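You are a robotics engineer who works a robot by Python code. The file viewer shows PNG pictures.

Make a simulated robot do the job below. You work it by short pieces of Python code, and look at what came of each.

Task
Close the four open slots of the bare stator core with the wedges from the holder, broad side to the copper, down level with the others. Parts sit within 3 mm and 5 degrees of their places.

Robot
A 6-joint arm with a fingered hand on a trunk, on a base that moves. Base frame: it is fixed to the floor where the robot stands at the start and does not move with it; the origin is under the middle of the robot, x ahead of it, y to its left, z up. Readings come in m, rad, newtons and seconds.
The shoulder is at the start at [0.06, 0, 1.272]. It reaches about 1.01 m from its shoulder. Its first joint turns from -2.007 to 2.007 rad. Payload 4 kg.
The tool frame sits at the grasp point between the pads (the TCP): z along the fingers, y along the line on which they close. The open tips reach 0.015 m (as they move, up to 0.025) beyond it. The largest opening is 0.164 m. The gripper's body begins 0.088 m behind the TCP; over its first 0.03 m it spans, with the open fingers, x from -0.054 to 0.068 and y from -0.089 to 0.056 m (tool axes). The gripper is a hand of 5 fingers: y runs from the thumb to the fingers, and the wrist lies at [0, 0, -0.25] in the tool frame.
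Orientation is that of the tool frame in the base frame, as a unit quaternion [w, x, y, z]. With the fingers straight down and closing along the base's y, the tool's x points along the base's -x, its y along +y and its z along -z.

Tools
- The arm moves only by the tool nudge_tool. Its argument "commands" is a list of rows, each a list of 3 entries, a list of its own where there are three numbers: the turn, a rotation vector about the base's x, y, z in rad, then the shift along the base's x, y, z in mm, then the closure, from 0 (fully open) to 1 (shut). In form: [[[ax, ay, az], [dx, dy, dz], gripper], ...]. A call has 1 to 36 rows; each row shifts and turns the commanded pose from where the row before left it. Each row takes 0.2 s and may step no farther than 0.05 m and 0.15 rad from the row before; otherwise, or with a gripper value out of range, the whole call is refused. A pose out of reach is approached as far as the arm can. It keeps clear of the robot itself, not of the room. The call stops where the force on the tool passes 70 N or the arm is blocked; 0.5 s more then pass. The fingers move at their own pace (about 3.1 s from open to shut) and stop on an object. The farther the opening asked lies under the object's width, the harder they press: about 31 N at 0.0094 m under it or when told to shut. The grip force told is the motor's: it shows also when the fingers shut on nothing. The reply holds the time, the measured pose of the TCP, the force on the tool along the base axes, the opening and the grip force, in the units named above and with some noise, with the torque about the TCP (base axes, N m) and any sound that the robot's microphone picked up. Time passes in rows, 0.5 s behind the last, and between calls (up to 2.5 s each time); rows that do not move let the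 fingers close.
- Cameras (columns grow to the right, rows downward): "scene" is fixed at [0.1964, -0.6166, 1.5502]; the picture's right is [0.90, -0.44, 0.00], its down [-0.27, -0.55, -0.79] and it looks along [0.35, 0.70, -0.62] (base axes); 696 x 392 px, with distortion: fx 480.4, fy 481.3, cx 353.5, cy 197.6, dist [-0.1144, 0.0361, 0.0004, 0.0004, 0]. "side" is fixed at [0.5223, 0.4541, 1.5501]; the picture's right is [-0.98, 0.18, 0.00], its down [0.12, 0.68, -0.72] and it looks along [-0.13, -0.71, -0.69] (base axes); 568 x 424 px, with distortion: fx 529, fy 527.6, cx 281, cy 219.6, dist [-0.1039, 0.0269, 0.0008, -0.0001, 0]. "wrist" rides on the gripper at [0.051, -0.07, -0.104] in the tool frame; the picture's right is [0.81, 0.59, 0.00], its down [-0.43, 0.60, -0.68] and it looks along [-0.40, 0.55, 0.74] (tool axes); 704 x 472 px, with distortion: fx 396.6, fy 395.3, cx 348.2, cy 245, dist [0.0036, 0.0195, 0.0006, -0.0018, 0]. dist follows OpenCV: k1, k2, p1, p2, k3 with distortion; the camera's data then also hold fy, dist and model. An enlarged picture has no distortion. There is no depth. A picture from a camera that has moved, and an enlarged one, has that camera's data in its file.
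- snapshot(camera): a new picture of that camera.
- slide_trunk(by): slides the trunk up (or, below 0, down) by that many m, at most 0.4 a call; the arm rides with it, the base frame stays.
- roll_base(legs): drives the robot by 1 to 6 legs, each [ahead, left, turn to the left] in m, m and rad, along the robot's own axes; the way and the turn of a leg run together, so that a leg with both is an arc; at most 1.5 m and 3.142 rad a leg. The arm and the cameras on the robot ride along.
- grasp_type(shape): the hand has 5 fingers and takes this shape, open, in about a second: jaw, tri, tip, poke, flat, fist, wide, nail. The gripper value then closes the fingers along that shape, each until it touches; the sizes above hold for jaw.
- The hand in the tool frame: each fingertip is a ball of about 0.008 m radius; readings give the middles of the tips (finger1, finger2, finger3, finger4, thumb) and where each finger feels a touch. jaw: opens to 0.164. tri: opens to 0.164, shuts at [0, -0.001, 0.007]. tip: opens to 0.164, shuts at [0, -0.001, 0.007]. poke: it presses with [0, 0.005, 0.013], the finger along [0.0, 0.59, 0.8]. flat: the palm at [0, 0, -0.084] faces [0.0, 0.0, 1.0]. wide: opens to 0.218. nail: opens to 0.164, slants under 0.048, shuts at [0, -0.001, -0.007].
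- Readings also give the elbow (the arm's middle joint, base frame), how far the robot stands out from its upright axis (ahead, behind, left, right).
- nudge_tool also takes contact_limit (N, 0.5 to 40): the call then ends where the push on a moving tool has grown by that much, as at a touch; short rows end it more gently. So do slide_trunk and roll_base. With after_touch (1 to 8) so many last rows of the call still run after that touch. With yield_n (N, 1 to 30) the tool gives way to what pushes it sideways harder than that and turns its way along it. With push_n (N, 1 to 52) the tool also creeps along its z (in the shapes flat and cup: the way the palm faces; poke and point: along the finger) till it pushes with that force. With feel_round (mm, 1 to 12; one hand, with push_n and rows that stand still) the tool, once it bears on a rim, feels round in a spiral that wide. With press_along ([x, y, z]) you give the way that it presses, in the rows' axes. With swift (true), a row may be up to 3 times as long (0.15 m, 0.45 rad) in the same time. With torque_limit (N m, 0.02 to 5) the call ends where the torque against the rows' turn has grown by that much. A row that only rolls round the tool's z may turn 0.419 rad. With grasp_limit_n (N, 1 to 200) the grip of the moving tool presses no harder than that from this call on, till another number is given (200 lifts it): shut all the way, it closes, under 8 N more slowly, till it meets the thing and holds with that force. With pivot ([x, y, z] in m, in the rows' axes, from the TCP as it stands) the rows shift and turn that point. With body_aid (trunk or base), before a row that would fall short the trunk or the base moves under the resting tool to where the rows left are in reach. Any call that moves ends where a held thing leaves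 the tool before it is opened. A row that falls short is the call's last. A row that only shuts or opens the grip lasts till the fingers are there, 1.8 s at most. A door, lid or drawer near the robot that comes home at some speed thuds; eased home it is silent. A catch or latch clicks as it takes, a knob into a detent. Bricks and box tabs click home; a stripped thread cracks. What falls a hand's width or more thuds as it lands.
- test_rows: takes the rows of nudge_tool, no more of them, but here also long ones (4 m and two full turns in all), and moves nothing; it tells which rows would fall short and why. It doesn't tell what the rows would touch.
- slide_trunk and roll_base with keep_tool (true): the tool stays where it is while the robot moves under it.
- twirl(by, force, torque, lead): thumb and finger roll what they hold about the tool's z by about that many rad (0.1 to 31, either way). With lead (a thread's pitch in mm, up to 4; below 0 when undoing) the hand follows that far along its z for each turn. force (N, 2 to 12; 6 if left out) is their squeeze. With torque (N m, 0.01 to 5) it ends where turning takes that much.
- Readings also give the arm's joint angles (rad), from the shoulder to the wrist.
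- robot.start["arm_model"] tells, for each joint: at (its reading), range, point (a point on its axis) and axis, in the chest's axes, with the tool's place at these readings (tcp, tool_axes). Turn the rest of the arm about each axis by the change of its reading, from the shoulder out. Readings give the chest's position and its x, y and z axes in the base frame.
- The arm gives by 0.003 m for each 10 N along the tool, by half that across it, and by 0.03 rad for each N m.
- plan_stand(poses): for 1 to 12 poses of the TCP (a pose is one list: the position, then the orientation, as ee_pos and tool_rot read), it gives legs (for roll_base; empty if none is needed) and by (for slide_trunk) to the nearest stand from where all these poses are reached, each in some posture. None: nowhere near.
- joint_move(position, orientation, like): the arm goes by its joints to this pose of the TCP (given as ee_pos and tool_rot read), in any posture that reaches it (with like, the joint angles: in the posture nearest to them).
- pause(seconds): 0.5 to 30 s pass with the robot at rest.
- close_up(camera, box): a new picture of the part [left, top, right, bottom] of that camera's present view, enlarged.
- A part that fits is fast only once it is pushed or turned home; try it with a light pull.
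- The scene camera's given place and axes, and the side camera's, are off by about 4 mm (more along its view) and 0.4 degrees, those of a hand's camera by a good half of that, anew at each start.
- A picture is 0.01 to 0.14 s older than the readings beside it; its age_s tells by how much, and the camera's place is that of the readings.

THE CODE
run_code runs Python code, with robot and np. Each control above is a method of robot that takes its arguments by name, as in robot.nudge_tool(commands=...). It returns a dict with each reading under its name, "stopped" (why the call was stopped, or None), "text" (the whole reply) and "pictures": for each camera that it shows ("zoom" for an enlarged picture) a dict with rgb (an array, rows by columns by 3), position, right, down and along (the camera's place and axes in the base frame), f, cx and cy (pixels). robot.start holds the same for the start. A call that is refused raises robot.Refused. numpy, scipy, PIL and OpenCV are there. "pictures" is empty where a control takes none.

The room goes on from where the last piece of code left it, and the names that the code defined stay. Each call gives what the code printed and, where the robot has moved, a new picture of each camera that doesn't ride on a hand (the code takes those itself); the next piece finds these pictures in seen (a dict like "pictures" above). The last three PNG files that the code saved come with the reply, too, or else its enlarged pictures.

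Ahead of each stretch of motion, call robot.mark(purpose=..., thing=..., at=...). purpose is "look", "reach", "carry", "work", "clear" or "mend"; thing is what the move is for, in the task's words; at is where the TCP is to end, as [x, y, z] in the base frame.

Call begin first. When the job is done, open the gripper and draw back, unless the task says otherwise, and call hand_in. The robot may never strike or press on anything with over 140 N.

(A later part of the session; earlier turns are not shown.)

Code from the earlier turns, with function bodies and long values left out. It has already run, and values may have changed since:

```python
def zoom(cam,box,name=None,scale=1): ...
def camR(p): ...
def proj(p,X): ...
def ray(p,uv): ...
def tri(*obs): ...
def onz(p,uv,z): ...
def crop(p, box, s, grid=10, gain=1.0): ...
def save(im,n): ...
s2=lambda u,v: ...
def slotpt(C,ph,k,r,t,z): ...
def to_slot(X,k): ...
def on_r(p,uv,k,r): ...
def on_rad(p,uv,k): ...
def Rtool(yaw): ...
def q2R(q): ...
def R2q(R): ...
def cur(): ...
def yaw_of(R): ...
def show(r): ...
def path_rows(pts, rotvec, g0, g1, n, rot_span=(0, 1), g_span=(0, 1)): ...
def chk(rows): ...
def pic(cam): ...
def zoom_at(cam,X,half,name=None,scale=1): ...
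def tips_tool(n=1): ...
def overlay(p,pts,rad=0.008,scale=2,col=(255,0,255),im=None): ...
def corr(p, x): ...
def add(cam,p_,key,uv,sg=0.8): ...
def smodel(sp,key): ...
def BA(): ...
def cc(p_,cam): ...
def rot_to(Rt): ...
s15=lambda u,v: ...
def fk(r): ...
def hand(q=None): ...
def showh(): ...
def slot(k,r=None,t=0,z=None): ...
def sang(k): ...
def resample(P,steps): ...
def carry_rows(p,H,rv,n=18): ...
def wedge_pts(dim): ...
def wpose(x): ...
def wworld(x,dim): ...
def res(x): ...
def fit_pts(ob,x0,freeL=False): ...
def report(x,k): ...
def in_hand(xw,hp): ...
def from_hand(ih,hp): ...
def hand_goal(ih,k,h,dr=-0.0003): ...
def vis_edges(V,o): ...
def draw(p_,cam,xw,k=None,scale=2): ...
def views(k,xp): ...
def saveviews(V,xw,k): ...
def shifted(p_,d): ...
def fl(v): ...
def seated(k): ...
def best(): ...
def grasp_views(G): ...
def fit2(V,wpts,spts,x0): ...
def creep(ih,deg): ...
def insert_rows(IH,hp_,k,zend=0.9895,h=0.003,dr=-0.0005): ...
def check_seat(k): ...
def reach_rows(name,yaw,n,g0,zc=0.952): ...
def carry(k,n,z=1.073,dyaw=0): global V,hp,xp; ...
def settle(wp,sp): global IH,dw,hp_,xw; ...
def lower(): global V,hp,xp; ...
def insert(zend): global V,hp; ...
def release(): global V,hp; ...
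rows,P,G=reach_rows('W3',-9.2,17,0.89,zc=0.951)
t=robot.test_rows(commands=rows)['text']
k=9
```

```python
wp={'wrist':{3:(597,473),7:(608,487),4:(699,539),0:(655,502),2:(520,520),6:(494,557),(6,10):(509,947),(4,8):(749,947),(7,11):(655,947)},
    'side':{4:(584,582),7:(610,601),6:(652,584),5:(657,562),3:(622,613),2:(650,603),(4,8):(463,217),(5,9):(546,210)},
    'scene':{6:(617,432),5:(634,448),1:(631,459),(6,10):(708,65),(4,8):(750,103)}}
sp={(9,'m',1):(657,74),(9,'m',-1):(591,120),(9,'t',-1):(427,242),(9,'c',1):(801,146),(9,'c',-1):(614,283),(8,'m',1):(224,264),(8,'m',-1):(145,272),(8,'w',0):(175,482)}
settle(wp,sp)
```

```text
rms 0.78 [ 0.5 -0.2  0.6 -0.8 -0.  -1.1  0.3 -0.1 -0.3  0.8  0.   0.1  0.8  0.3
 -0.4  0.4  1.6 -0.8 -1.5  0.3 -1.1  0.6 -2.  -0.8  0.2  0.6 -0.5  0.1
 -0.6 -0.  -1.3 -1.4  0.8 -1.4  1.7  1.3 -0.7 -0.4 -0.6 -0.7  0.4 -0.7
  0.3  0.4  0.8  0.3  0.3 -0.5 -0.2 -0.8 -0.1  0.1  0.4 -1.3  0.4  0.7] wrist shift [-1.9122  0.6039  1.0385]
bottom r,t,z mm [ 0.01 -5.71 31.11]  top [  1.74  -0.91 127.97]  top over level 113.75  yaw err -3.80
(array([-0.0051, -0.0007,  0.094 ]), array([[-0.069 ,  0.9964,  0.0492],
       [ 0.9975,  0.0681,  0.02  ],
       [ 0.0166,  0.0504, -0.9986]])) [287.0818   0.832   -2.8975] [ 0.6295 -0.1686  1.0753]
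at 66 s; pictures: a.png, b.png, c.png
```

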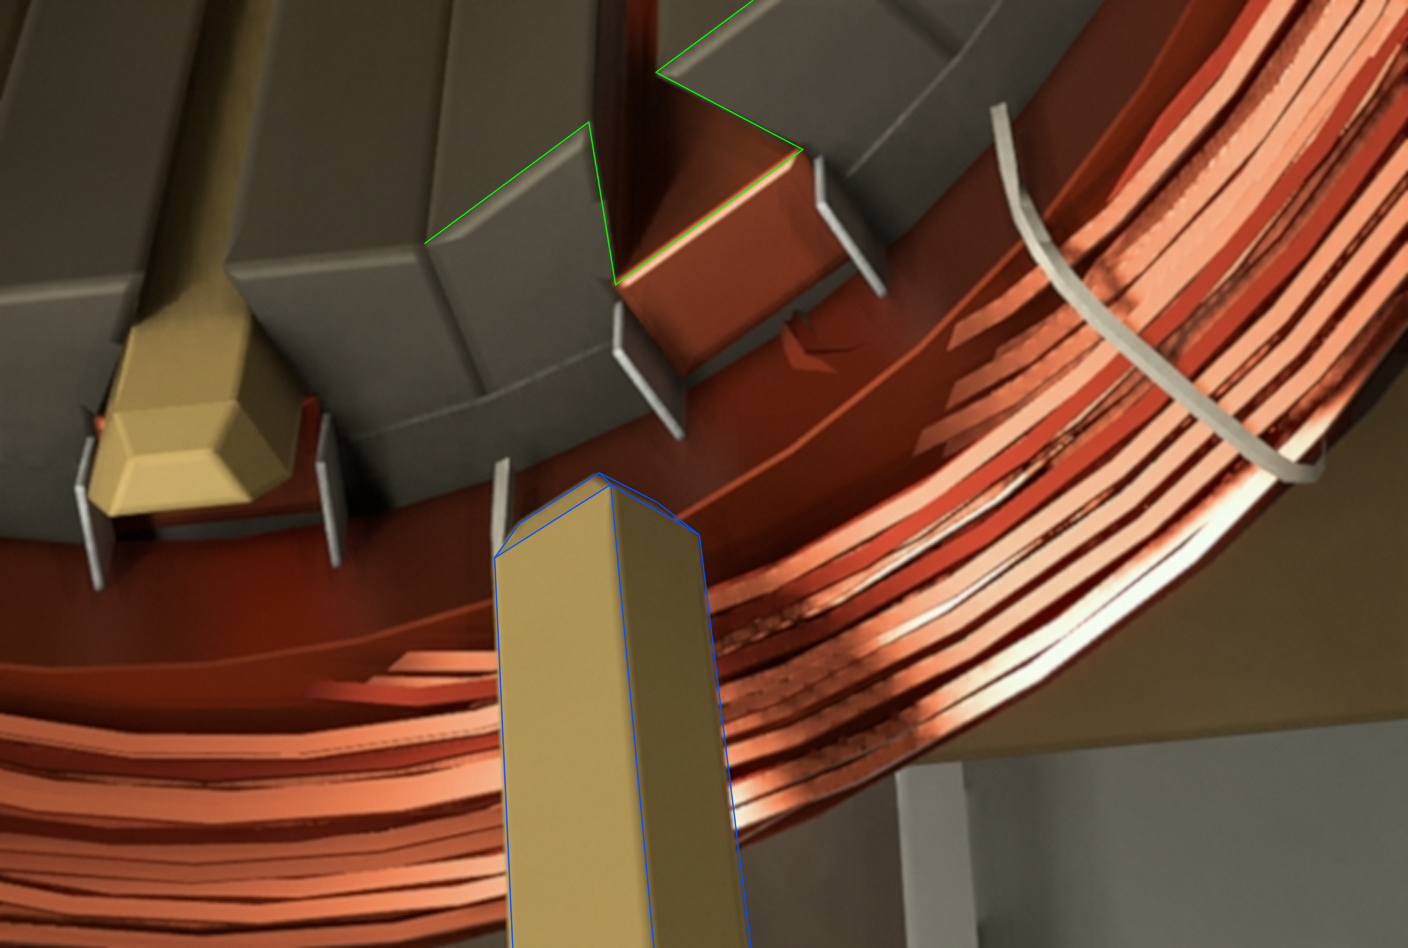

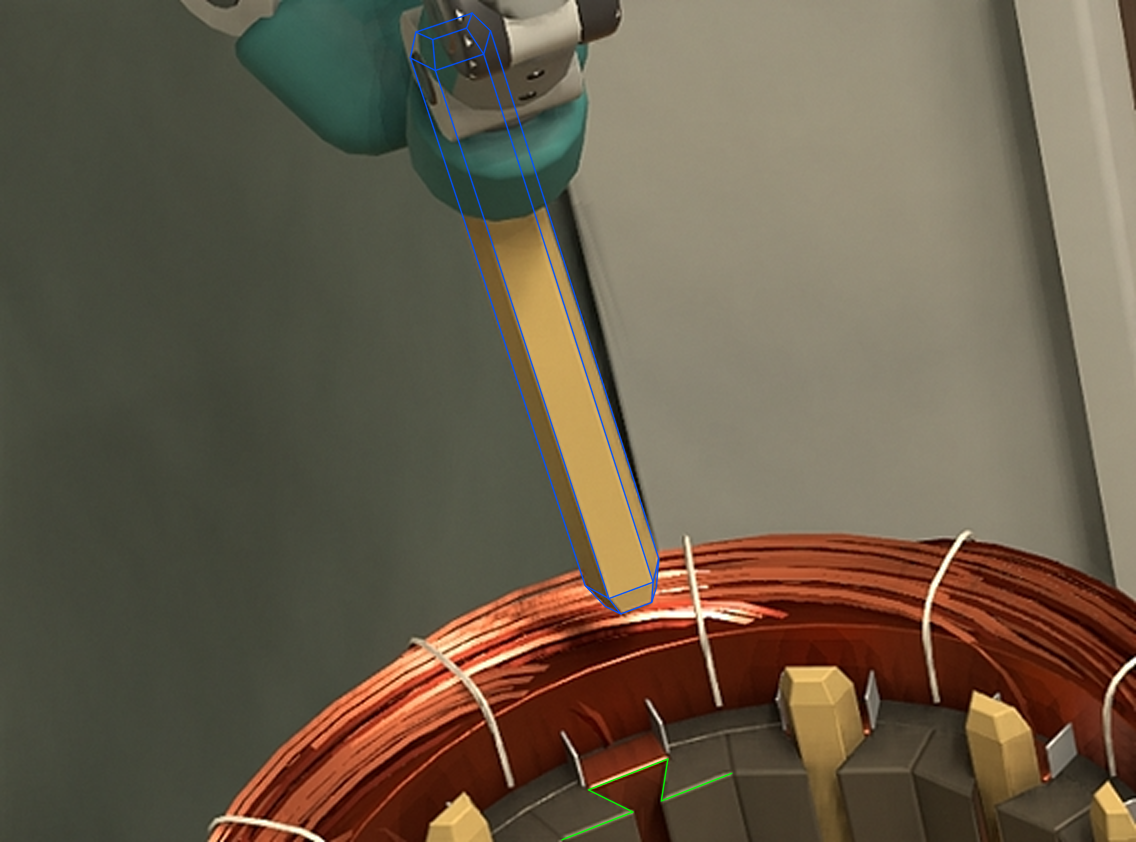

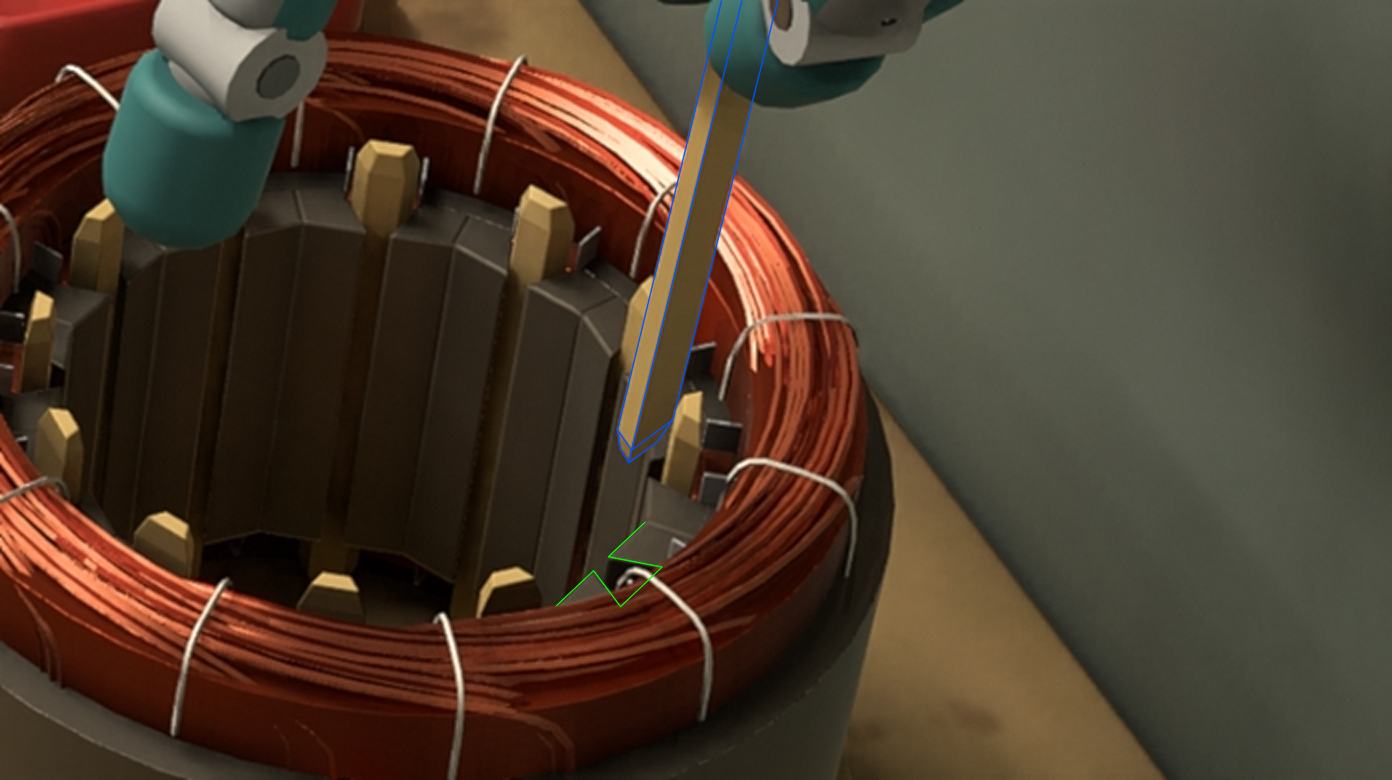

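```python
lower()
```

```text
[ 0.6297 -0.1663  1.0478] [ 0.1558 -3.011   3.7747]
rows 6 max step 6.1 max turn 0.022
t 68.2 p [ 0.631  -0.1668  1.0451] yaw -65.18 z-axis [ 0.0525  0.0034 -0.9986] F [-0.8, 0.3, 0.1] T [-0.02, 0.05, 0.04] w 0.0012 gf 10.2 stop None
    fingertips: [[0.0897, -0.029, 0.0059], [0.0078, 0.0085, 0.0071], [-0.0054, 0.0068, 0.0073], [-0.0888, -0.029, 0.005], [0.0001, -0.0078, 0.0058]] | touch: [-, [0.0031, 0.0038, 0.0074], [-0.003, 0.0038, 0.0071], -, [-0.0001, -0.0019, 0.0056]]
  hand by camera [ 0.6323 -0.1687  1.0464] yaw -65.02 z [ 0.0508  0.0007 -0.9987]  minus reading (tool axes, mm) [ 0.4199  2.2921 -1.2665]
at 68 s; pictures: scene, side, a.png, b.png, c.png
```

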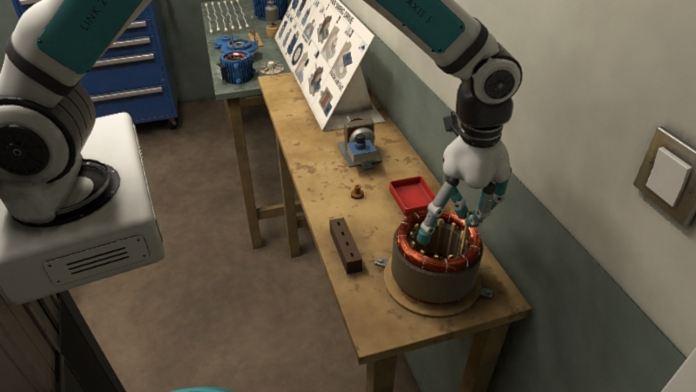

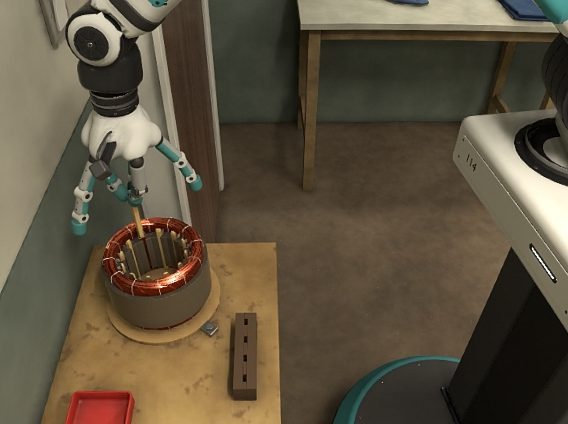

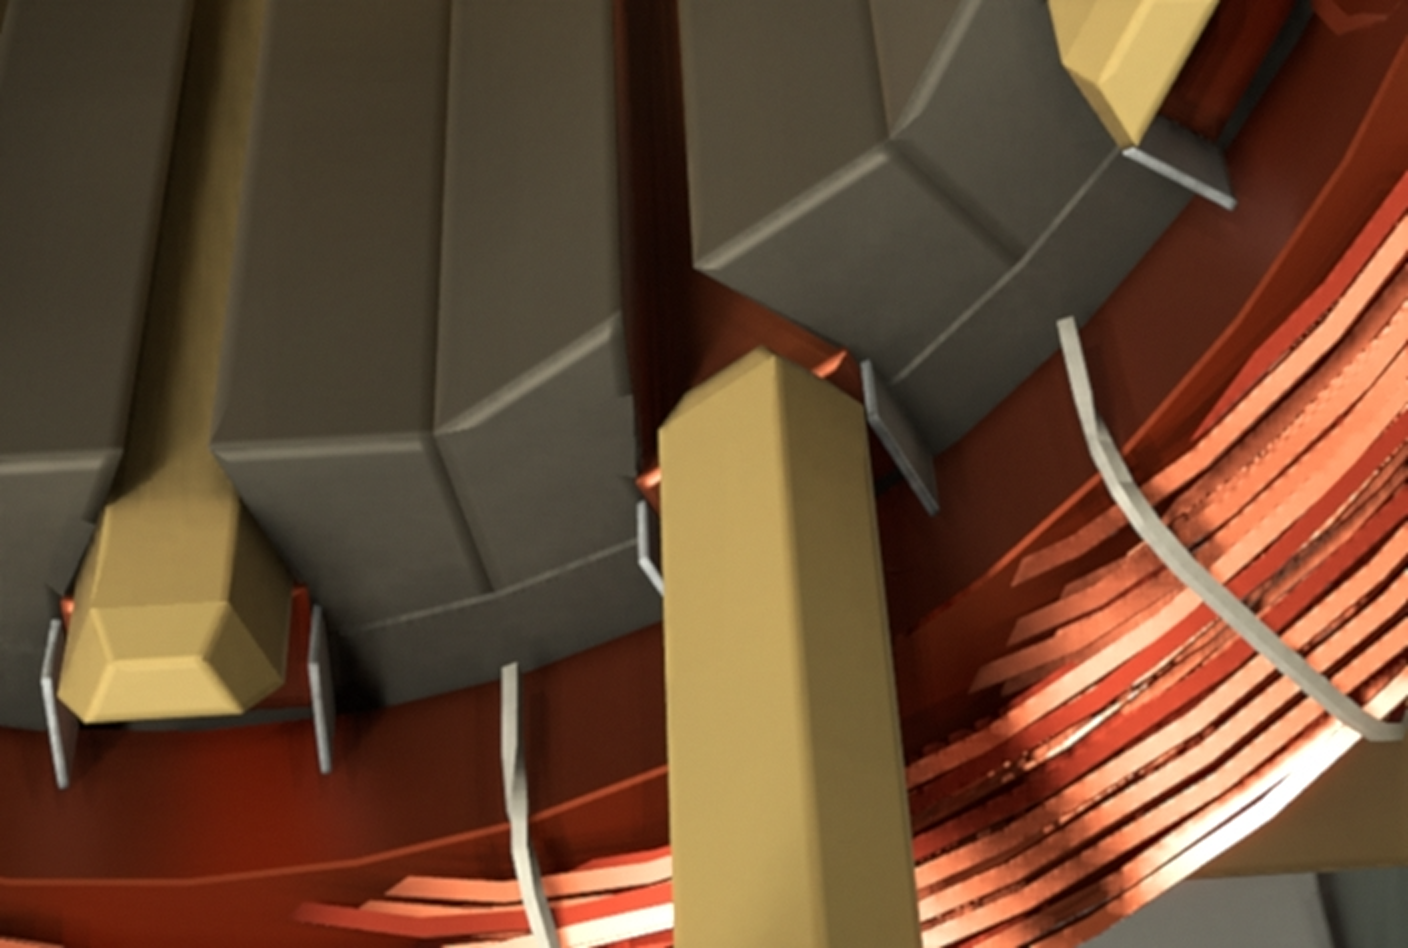

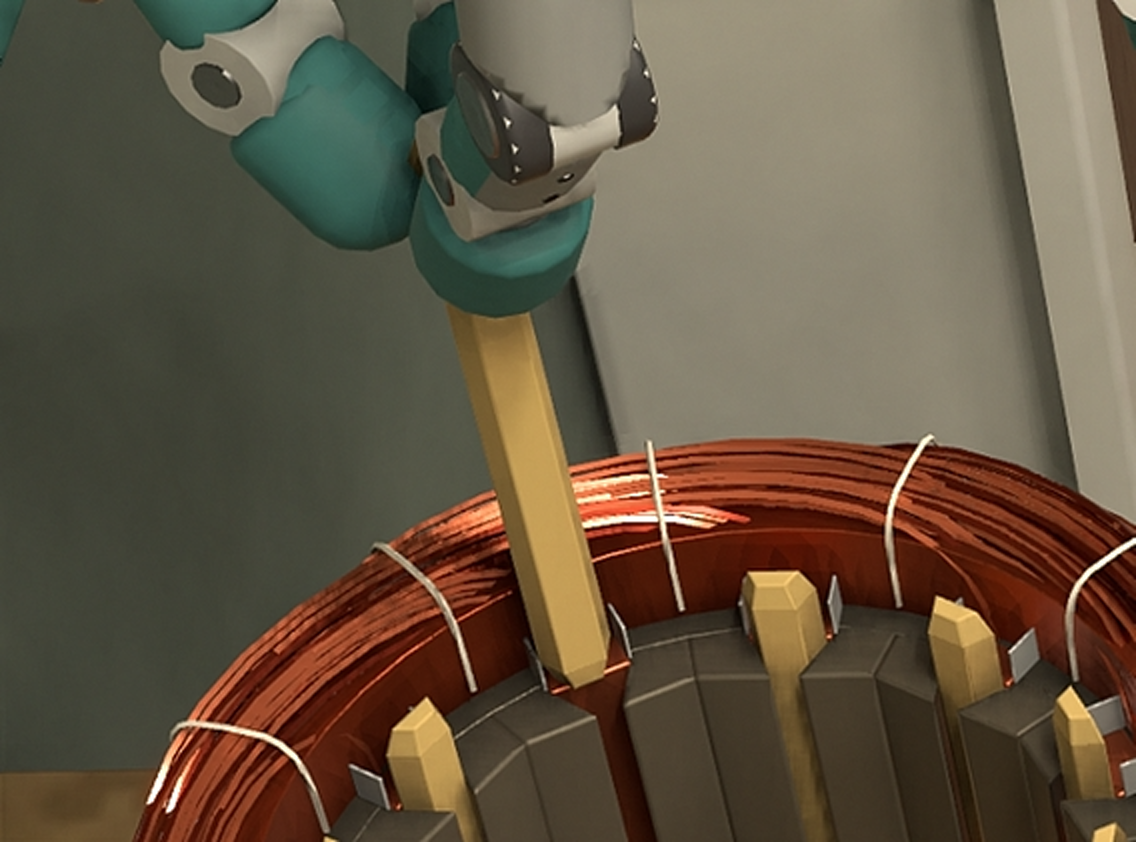

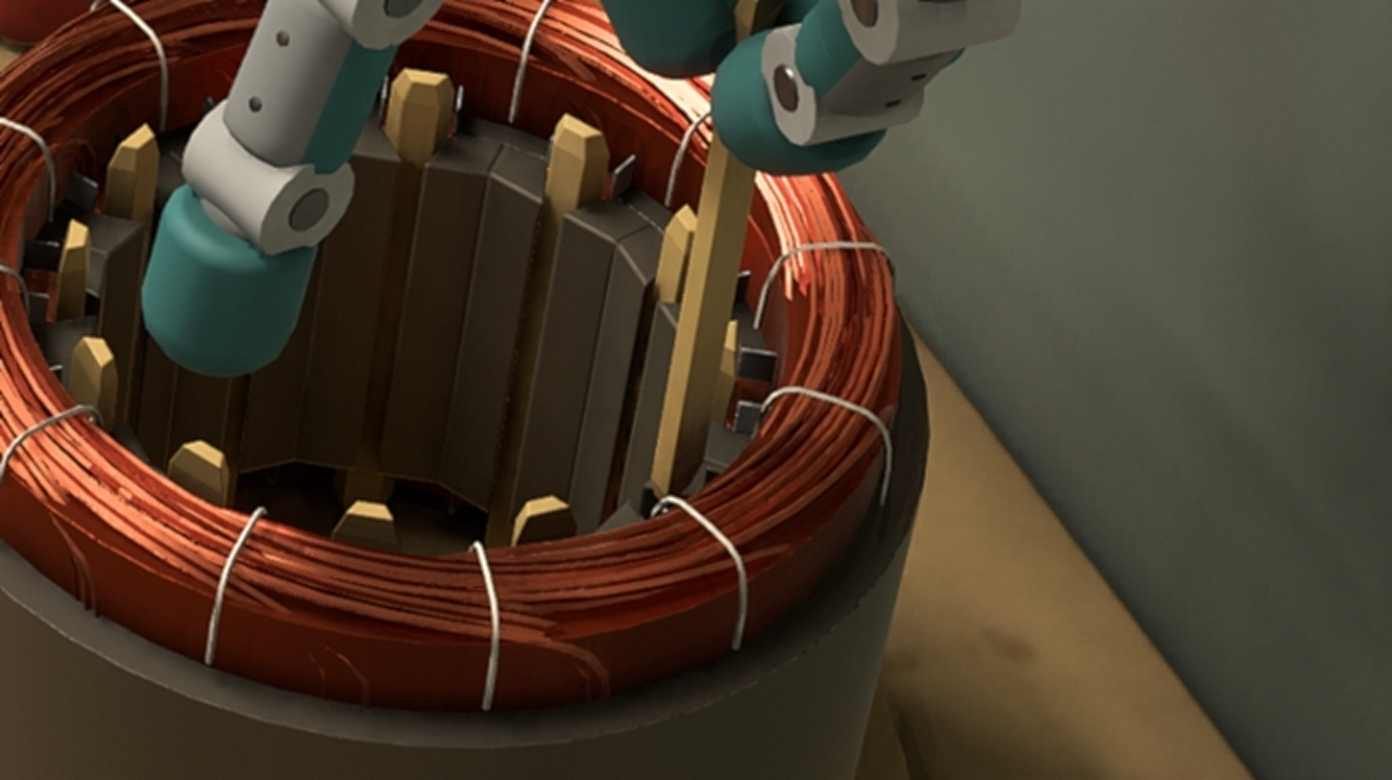

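```python
wp={'wrist':{3:(763,346),7:(774,359),4:(865,407),0:(820,374),2:(685,392),6:(658,430),(6,10):(675,947),(4,8):(921,947),(7,11):(826,947)},
    'side':{4:(538,657),7:(564,674),6:(605,656),5:(610,633),3:(575,687),2:(603,676),(4,8):(447,307),(5,9):(531,313)},
    'scene':{6:(651,480),5:(667,495),(6,10):(713,140),(4,8):(756,175)}}
sp={(9,'m',1):(694,266),(9,'m',-1):(620,309),(9,'t',-1):(433,431),(9,'t',1):(889,139),(9,'c',1):(846,346),(9,'c',-1):(636,479),(8,'m',1):(211,443),(8,'m',-1):(123,449),(8,'w',0):(161,688)}
settle(wp,sp)
```

```text
rms 0.64 [ 0.3 -0.2  0.3 -0.6 -0.5  0.1  0.3  0.2 -0.2  0.8  0.3 -0.2  0.4  0.7
 -0.8  0.5  1.5 -0.  -0.6  0.9  0.1  0.1 -0.3 -0.7  0.1  0.2 -0.2 -0.1
 -0.1  0.1 -1.6 -0.1  0.8  0.6 -0.7 -0.1 -0.7 -0.5  0.6 -0.1 -0.4 -0.4
  0.3  0.6  1.2  0.6  0.6 -0.2 -0.6 -0.5 -1.  -0.2  0.1 -1.   2.1  0.6] wrist shift [-1.5007  3.1862  0.8846]
bottom r,t,z mm [0.28 1.04 2.75]  top [-0.69  1.05 99.74]  top over level 85.52  yaw err 0.01
(array([-0.0052,  0.0002,  0.0943]), array([[-0.0717,  0.9963,  0.0471],
       [ 0.9974,  0.0713,  0.0108],
       [ 0.0074,  0.0477, -0.9988]])) [-69.1094  -0.5749  -0.0031] [ 0.6308 -0.1655  1.0473]
at 68 s; pictures: a.png, b.png, c.png
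```

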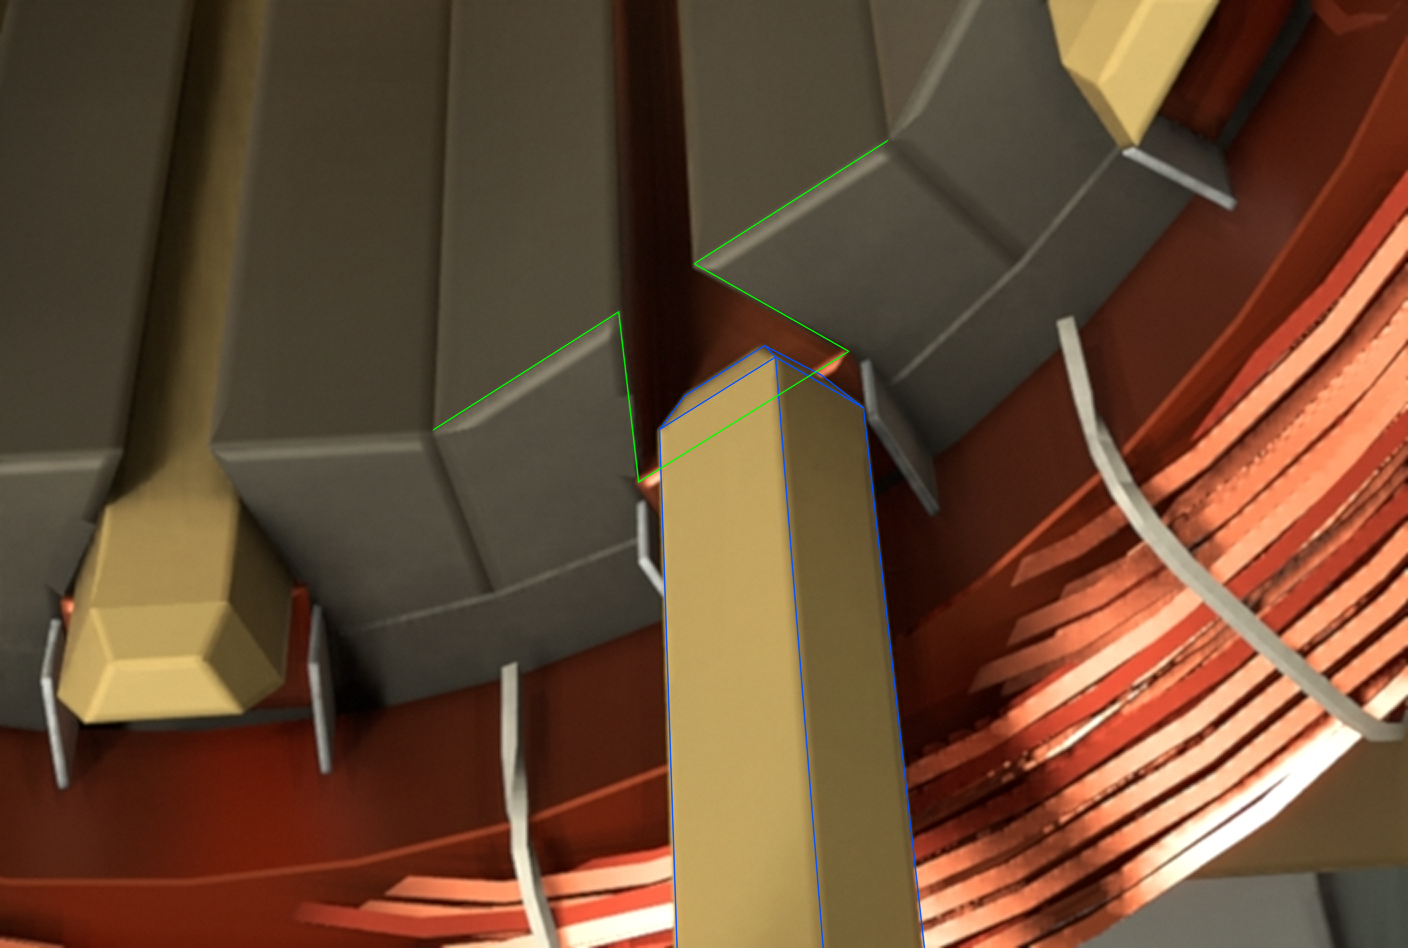

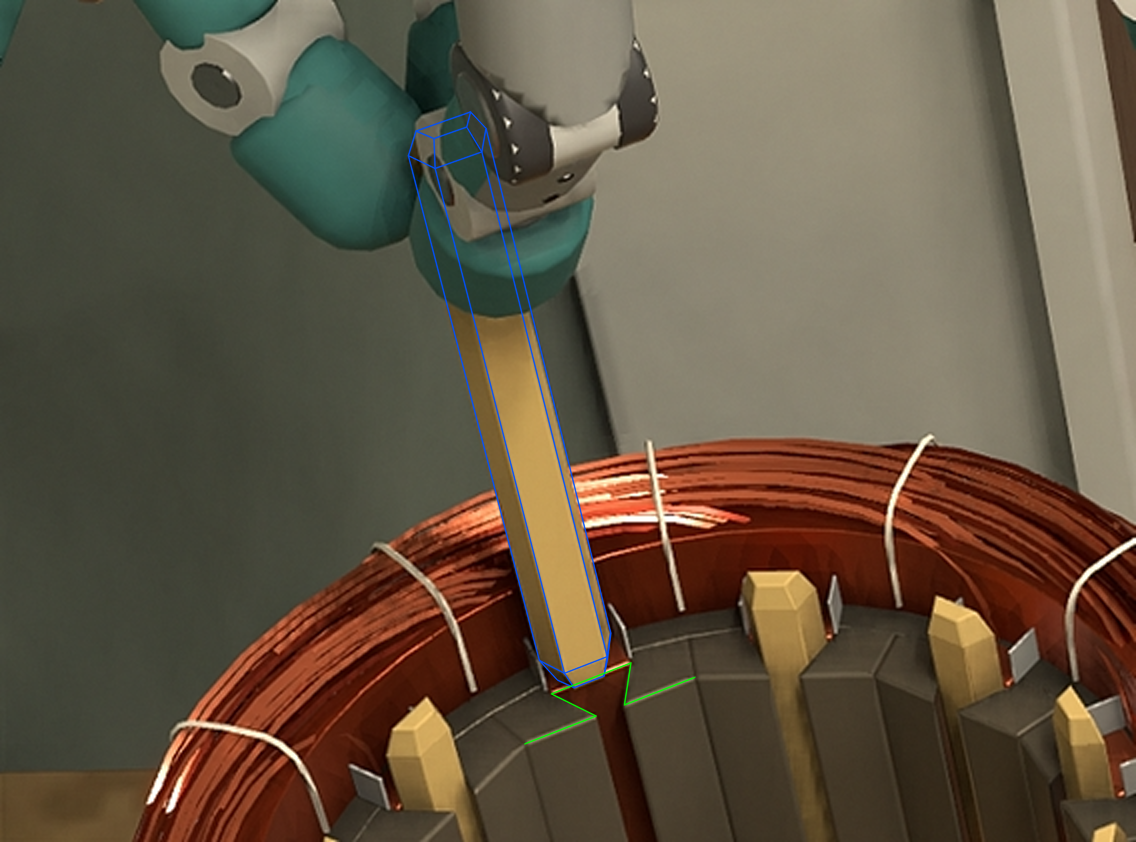

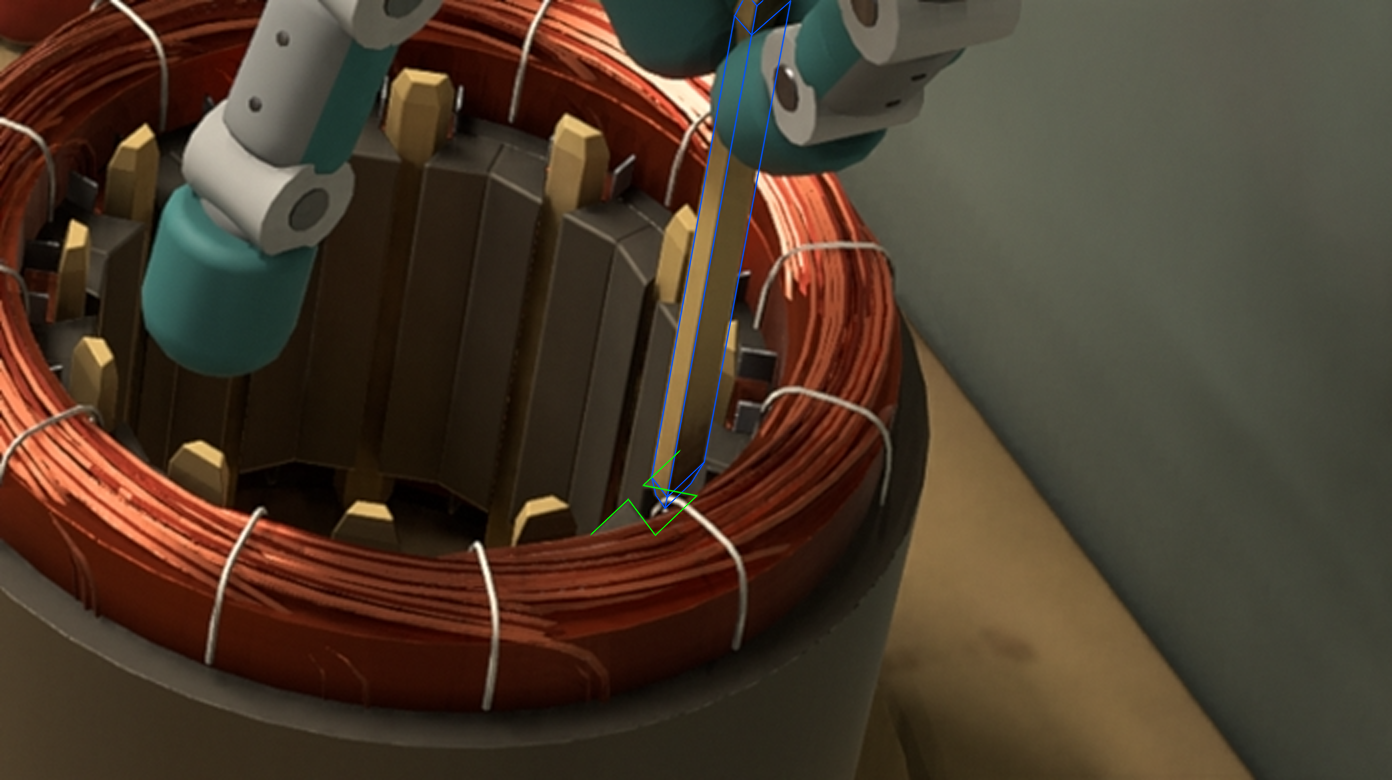

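```python
insert(0.991)
```

```text
correction [-0.885  -0.6248 -0.9309] [ 0.5383  0.2021 -0.0122]
rows 16 max step 4.4 max turn 0.007
t 71.3 p [ 0.6304 -0.1667  1.01  ] yaw -65.16 z-axis [ 0.046   0.0142 -0.9988] F [-0.1, -1.6, 1.2] T [-0.05, -0.01, 0.01] w 0.0005 gf 10.4 stop stopped in row 13: the force on the tool changed by as much as was asked; the commanded pose now lies on the row's line, as far along as the tool got
    fingertips: [[0.0897, -0.029, 0.0059], [0.0078, 0.0085, 0.0071], [-0.005, 0.0076, 0.0074], [-0.0888, -0.029, 0.005], [-0.0002, -0.0075, 0.0062]] | touch: [-, [0.0045, 0.0029, 0.0075], [-0.0035, 0.0028, 0.0073], -, [0.0003, -0.002, 0.0056]] | stopped in row 13: the force on the tool changed by as much as was asked; the commanded pose now lies on the row's line, as far along as the tool got
  hand by camera [ 0.6301 -0.1679  1.011 ] yaw -65.14 z [ 0.0469  0.0121 -0.9988]  minus reading (tool axes, mm) [-0.708   0.9408 -1.0332]
at 71 s; pictures: scene, side, a.png, b.png, c.png
```

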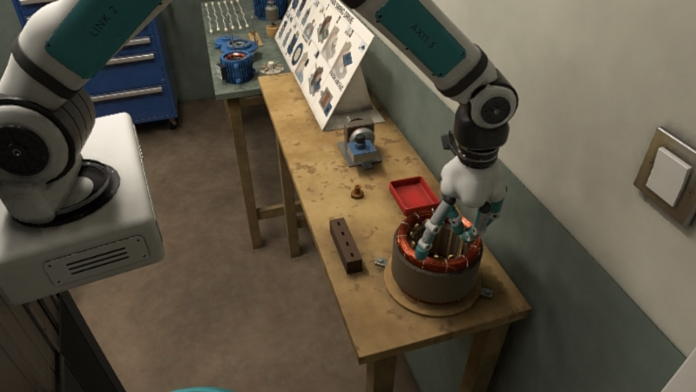

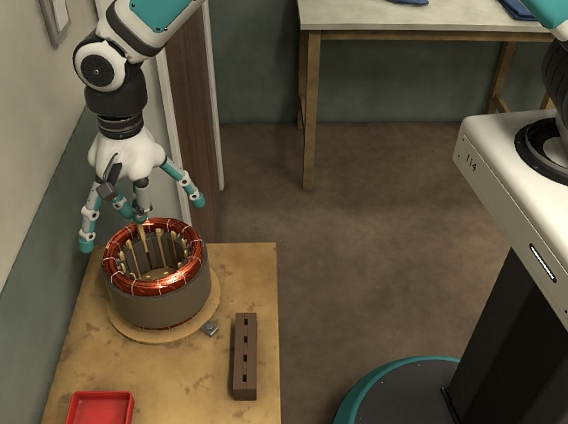

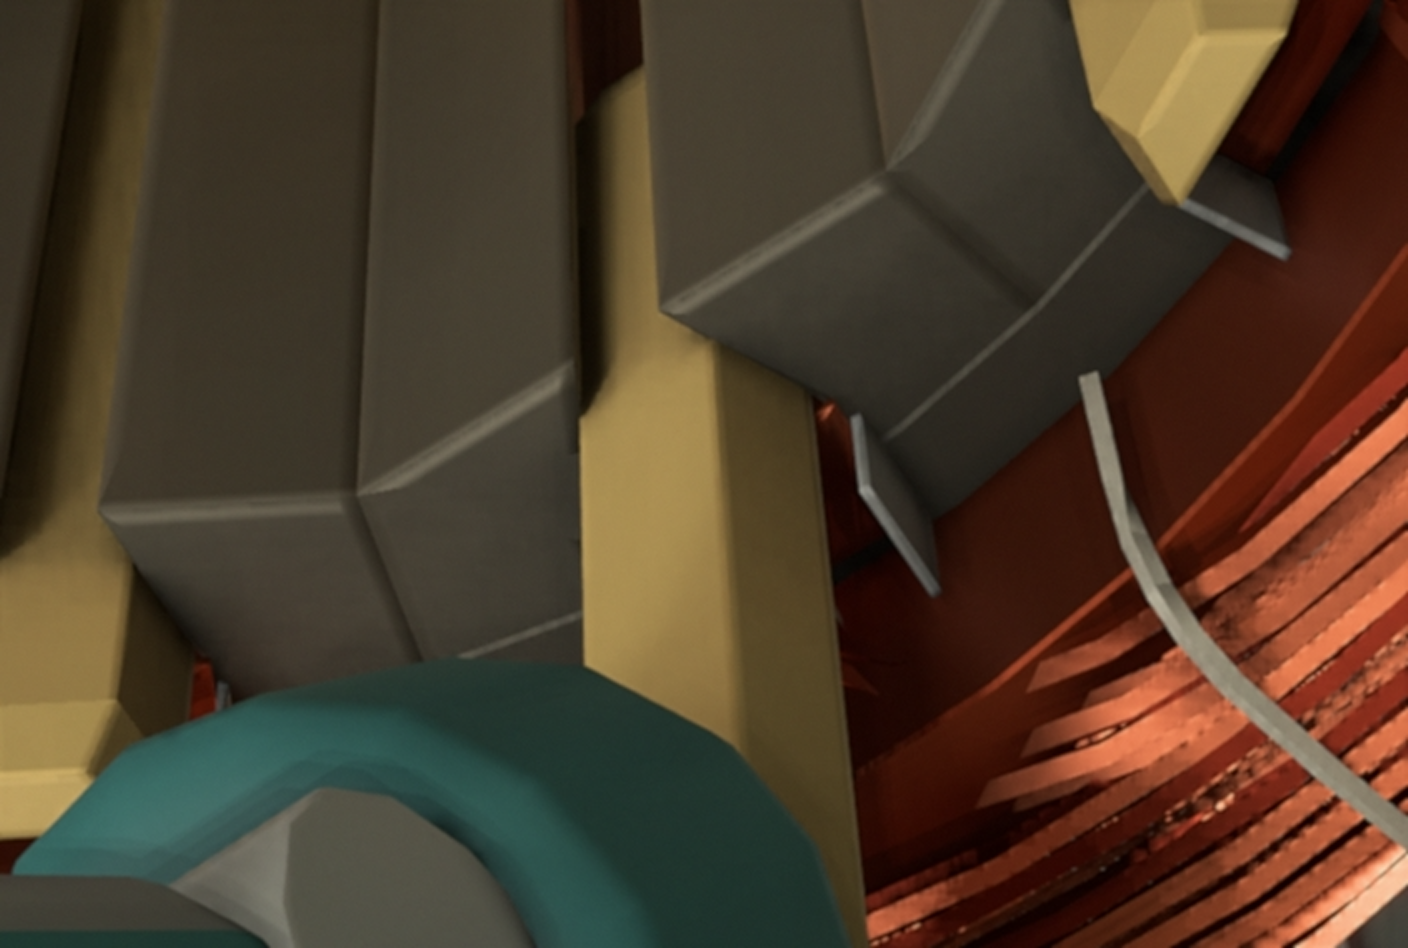

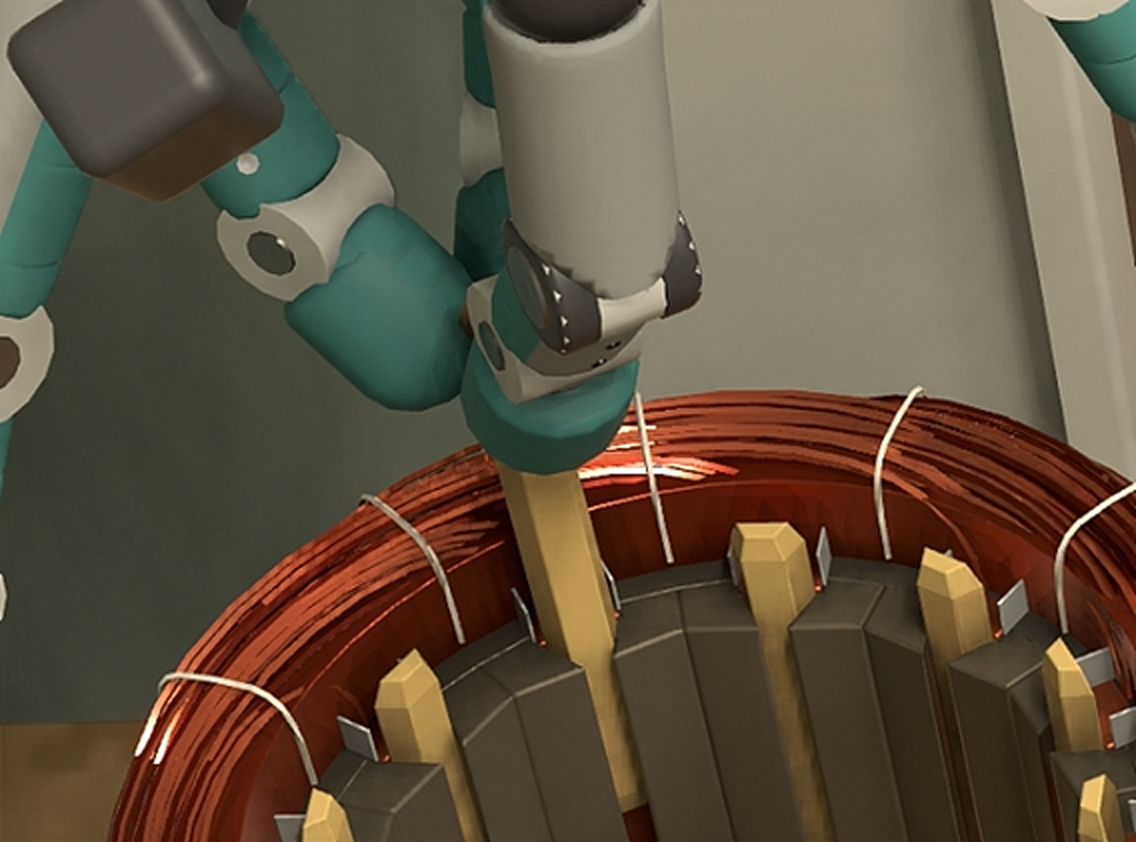

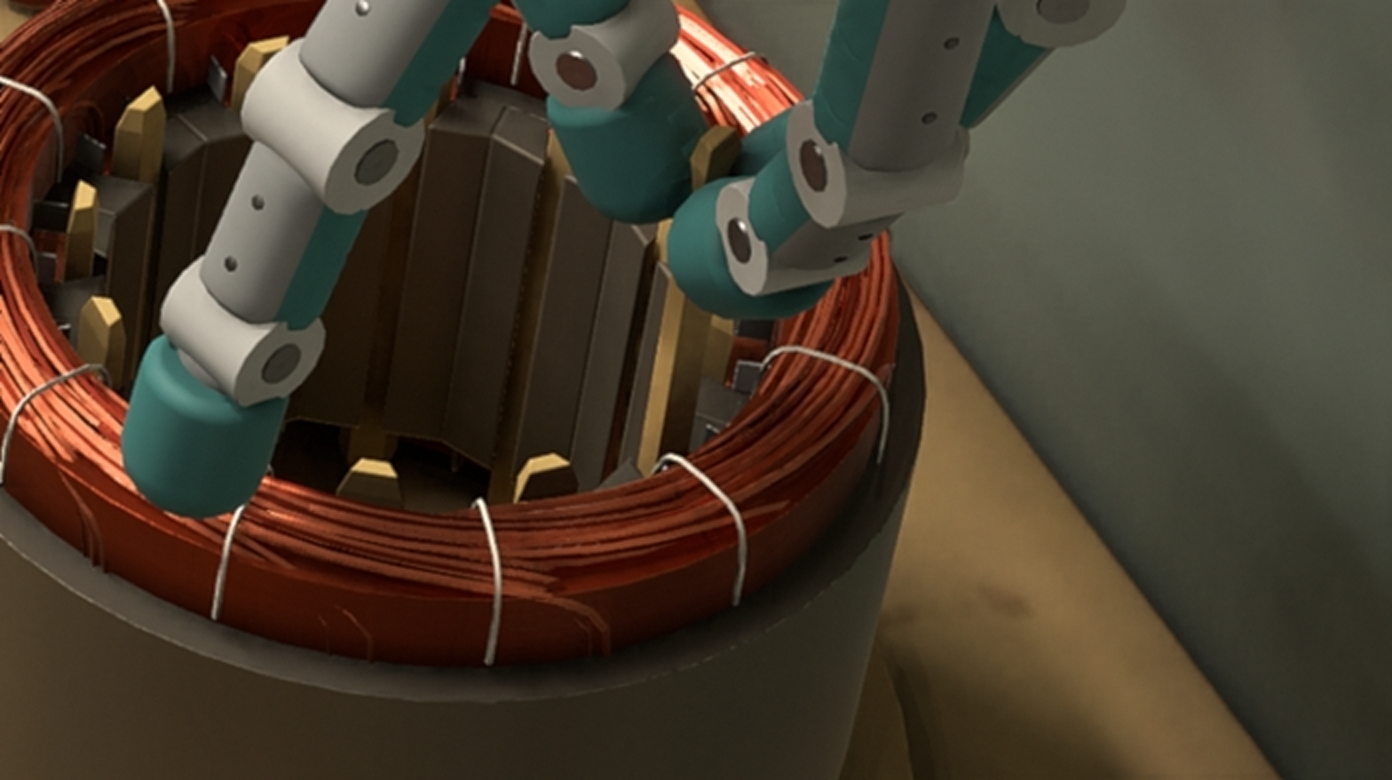

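```python
er=np.array([np.cos(np.radians(sang(k))),np.sin(np.radians(sang(k))),0]); dz=(best()[0][2]-0.9905)*1000
steps=np.array([1,3,4.5,4.5,4.5,2.5]); steps*=dz/steps.sum()
side=np.array([0.15,-0.8,0])
rows=[[[0,0,0],fl(side*(0.7 if i==0 else 0.3 if i==1 else 0)+[0,0,-s]),1.0] for i,s in enumerate(steps)]
robot.mark(purpose='work',thing='wedge down the slot',at=fl([*best()[0][:2],0.9905]))
show(robot.nudge_tool(commands=rows,contact_limit=7)); hp=showh()
V=views(k,np.r_[slot(k,z=0.925),0,0,0]); saveviews(V,None,None)
```

```text
t 72.8 p [ 0.6287 -0.1677  0.9924] yaw -65.30 z-axis [ 0.0495  0.017  -0.9986] F [1.0, -2.0, 5.4] T [-0.02, 0.03, 0.01] w 0.0012 gf 10.1 stop None
    fingertips: [[0.0897, -0.029, 0.0059], [0.0078, 0.0085, 0.0071], [-0.0063, 0.0074, 0.0065], [-0.0888, -0.029, 0.005], [-0.0004, -0.0072, 0.0059]] | touch: [-, [0.0043, 0.0042, 0.007], [-0.0038, 0.003, 0.0071], -, [-0.0006, -0.0027, 0.0061]]
  hand by camera [ 0.6291 -0.1695  0.9917] yaw -65.11 z [ 0.0479  0.0115 -0.9988]  minus reading (tool axes, mm) [-0.4006  1.8431  0.6535]
at 73 s; pictures: scene, side, a.png, b.png, c.png
```

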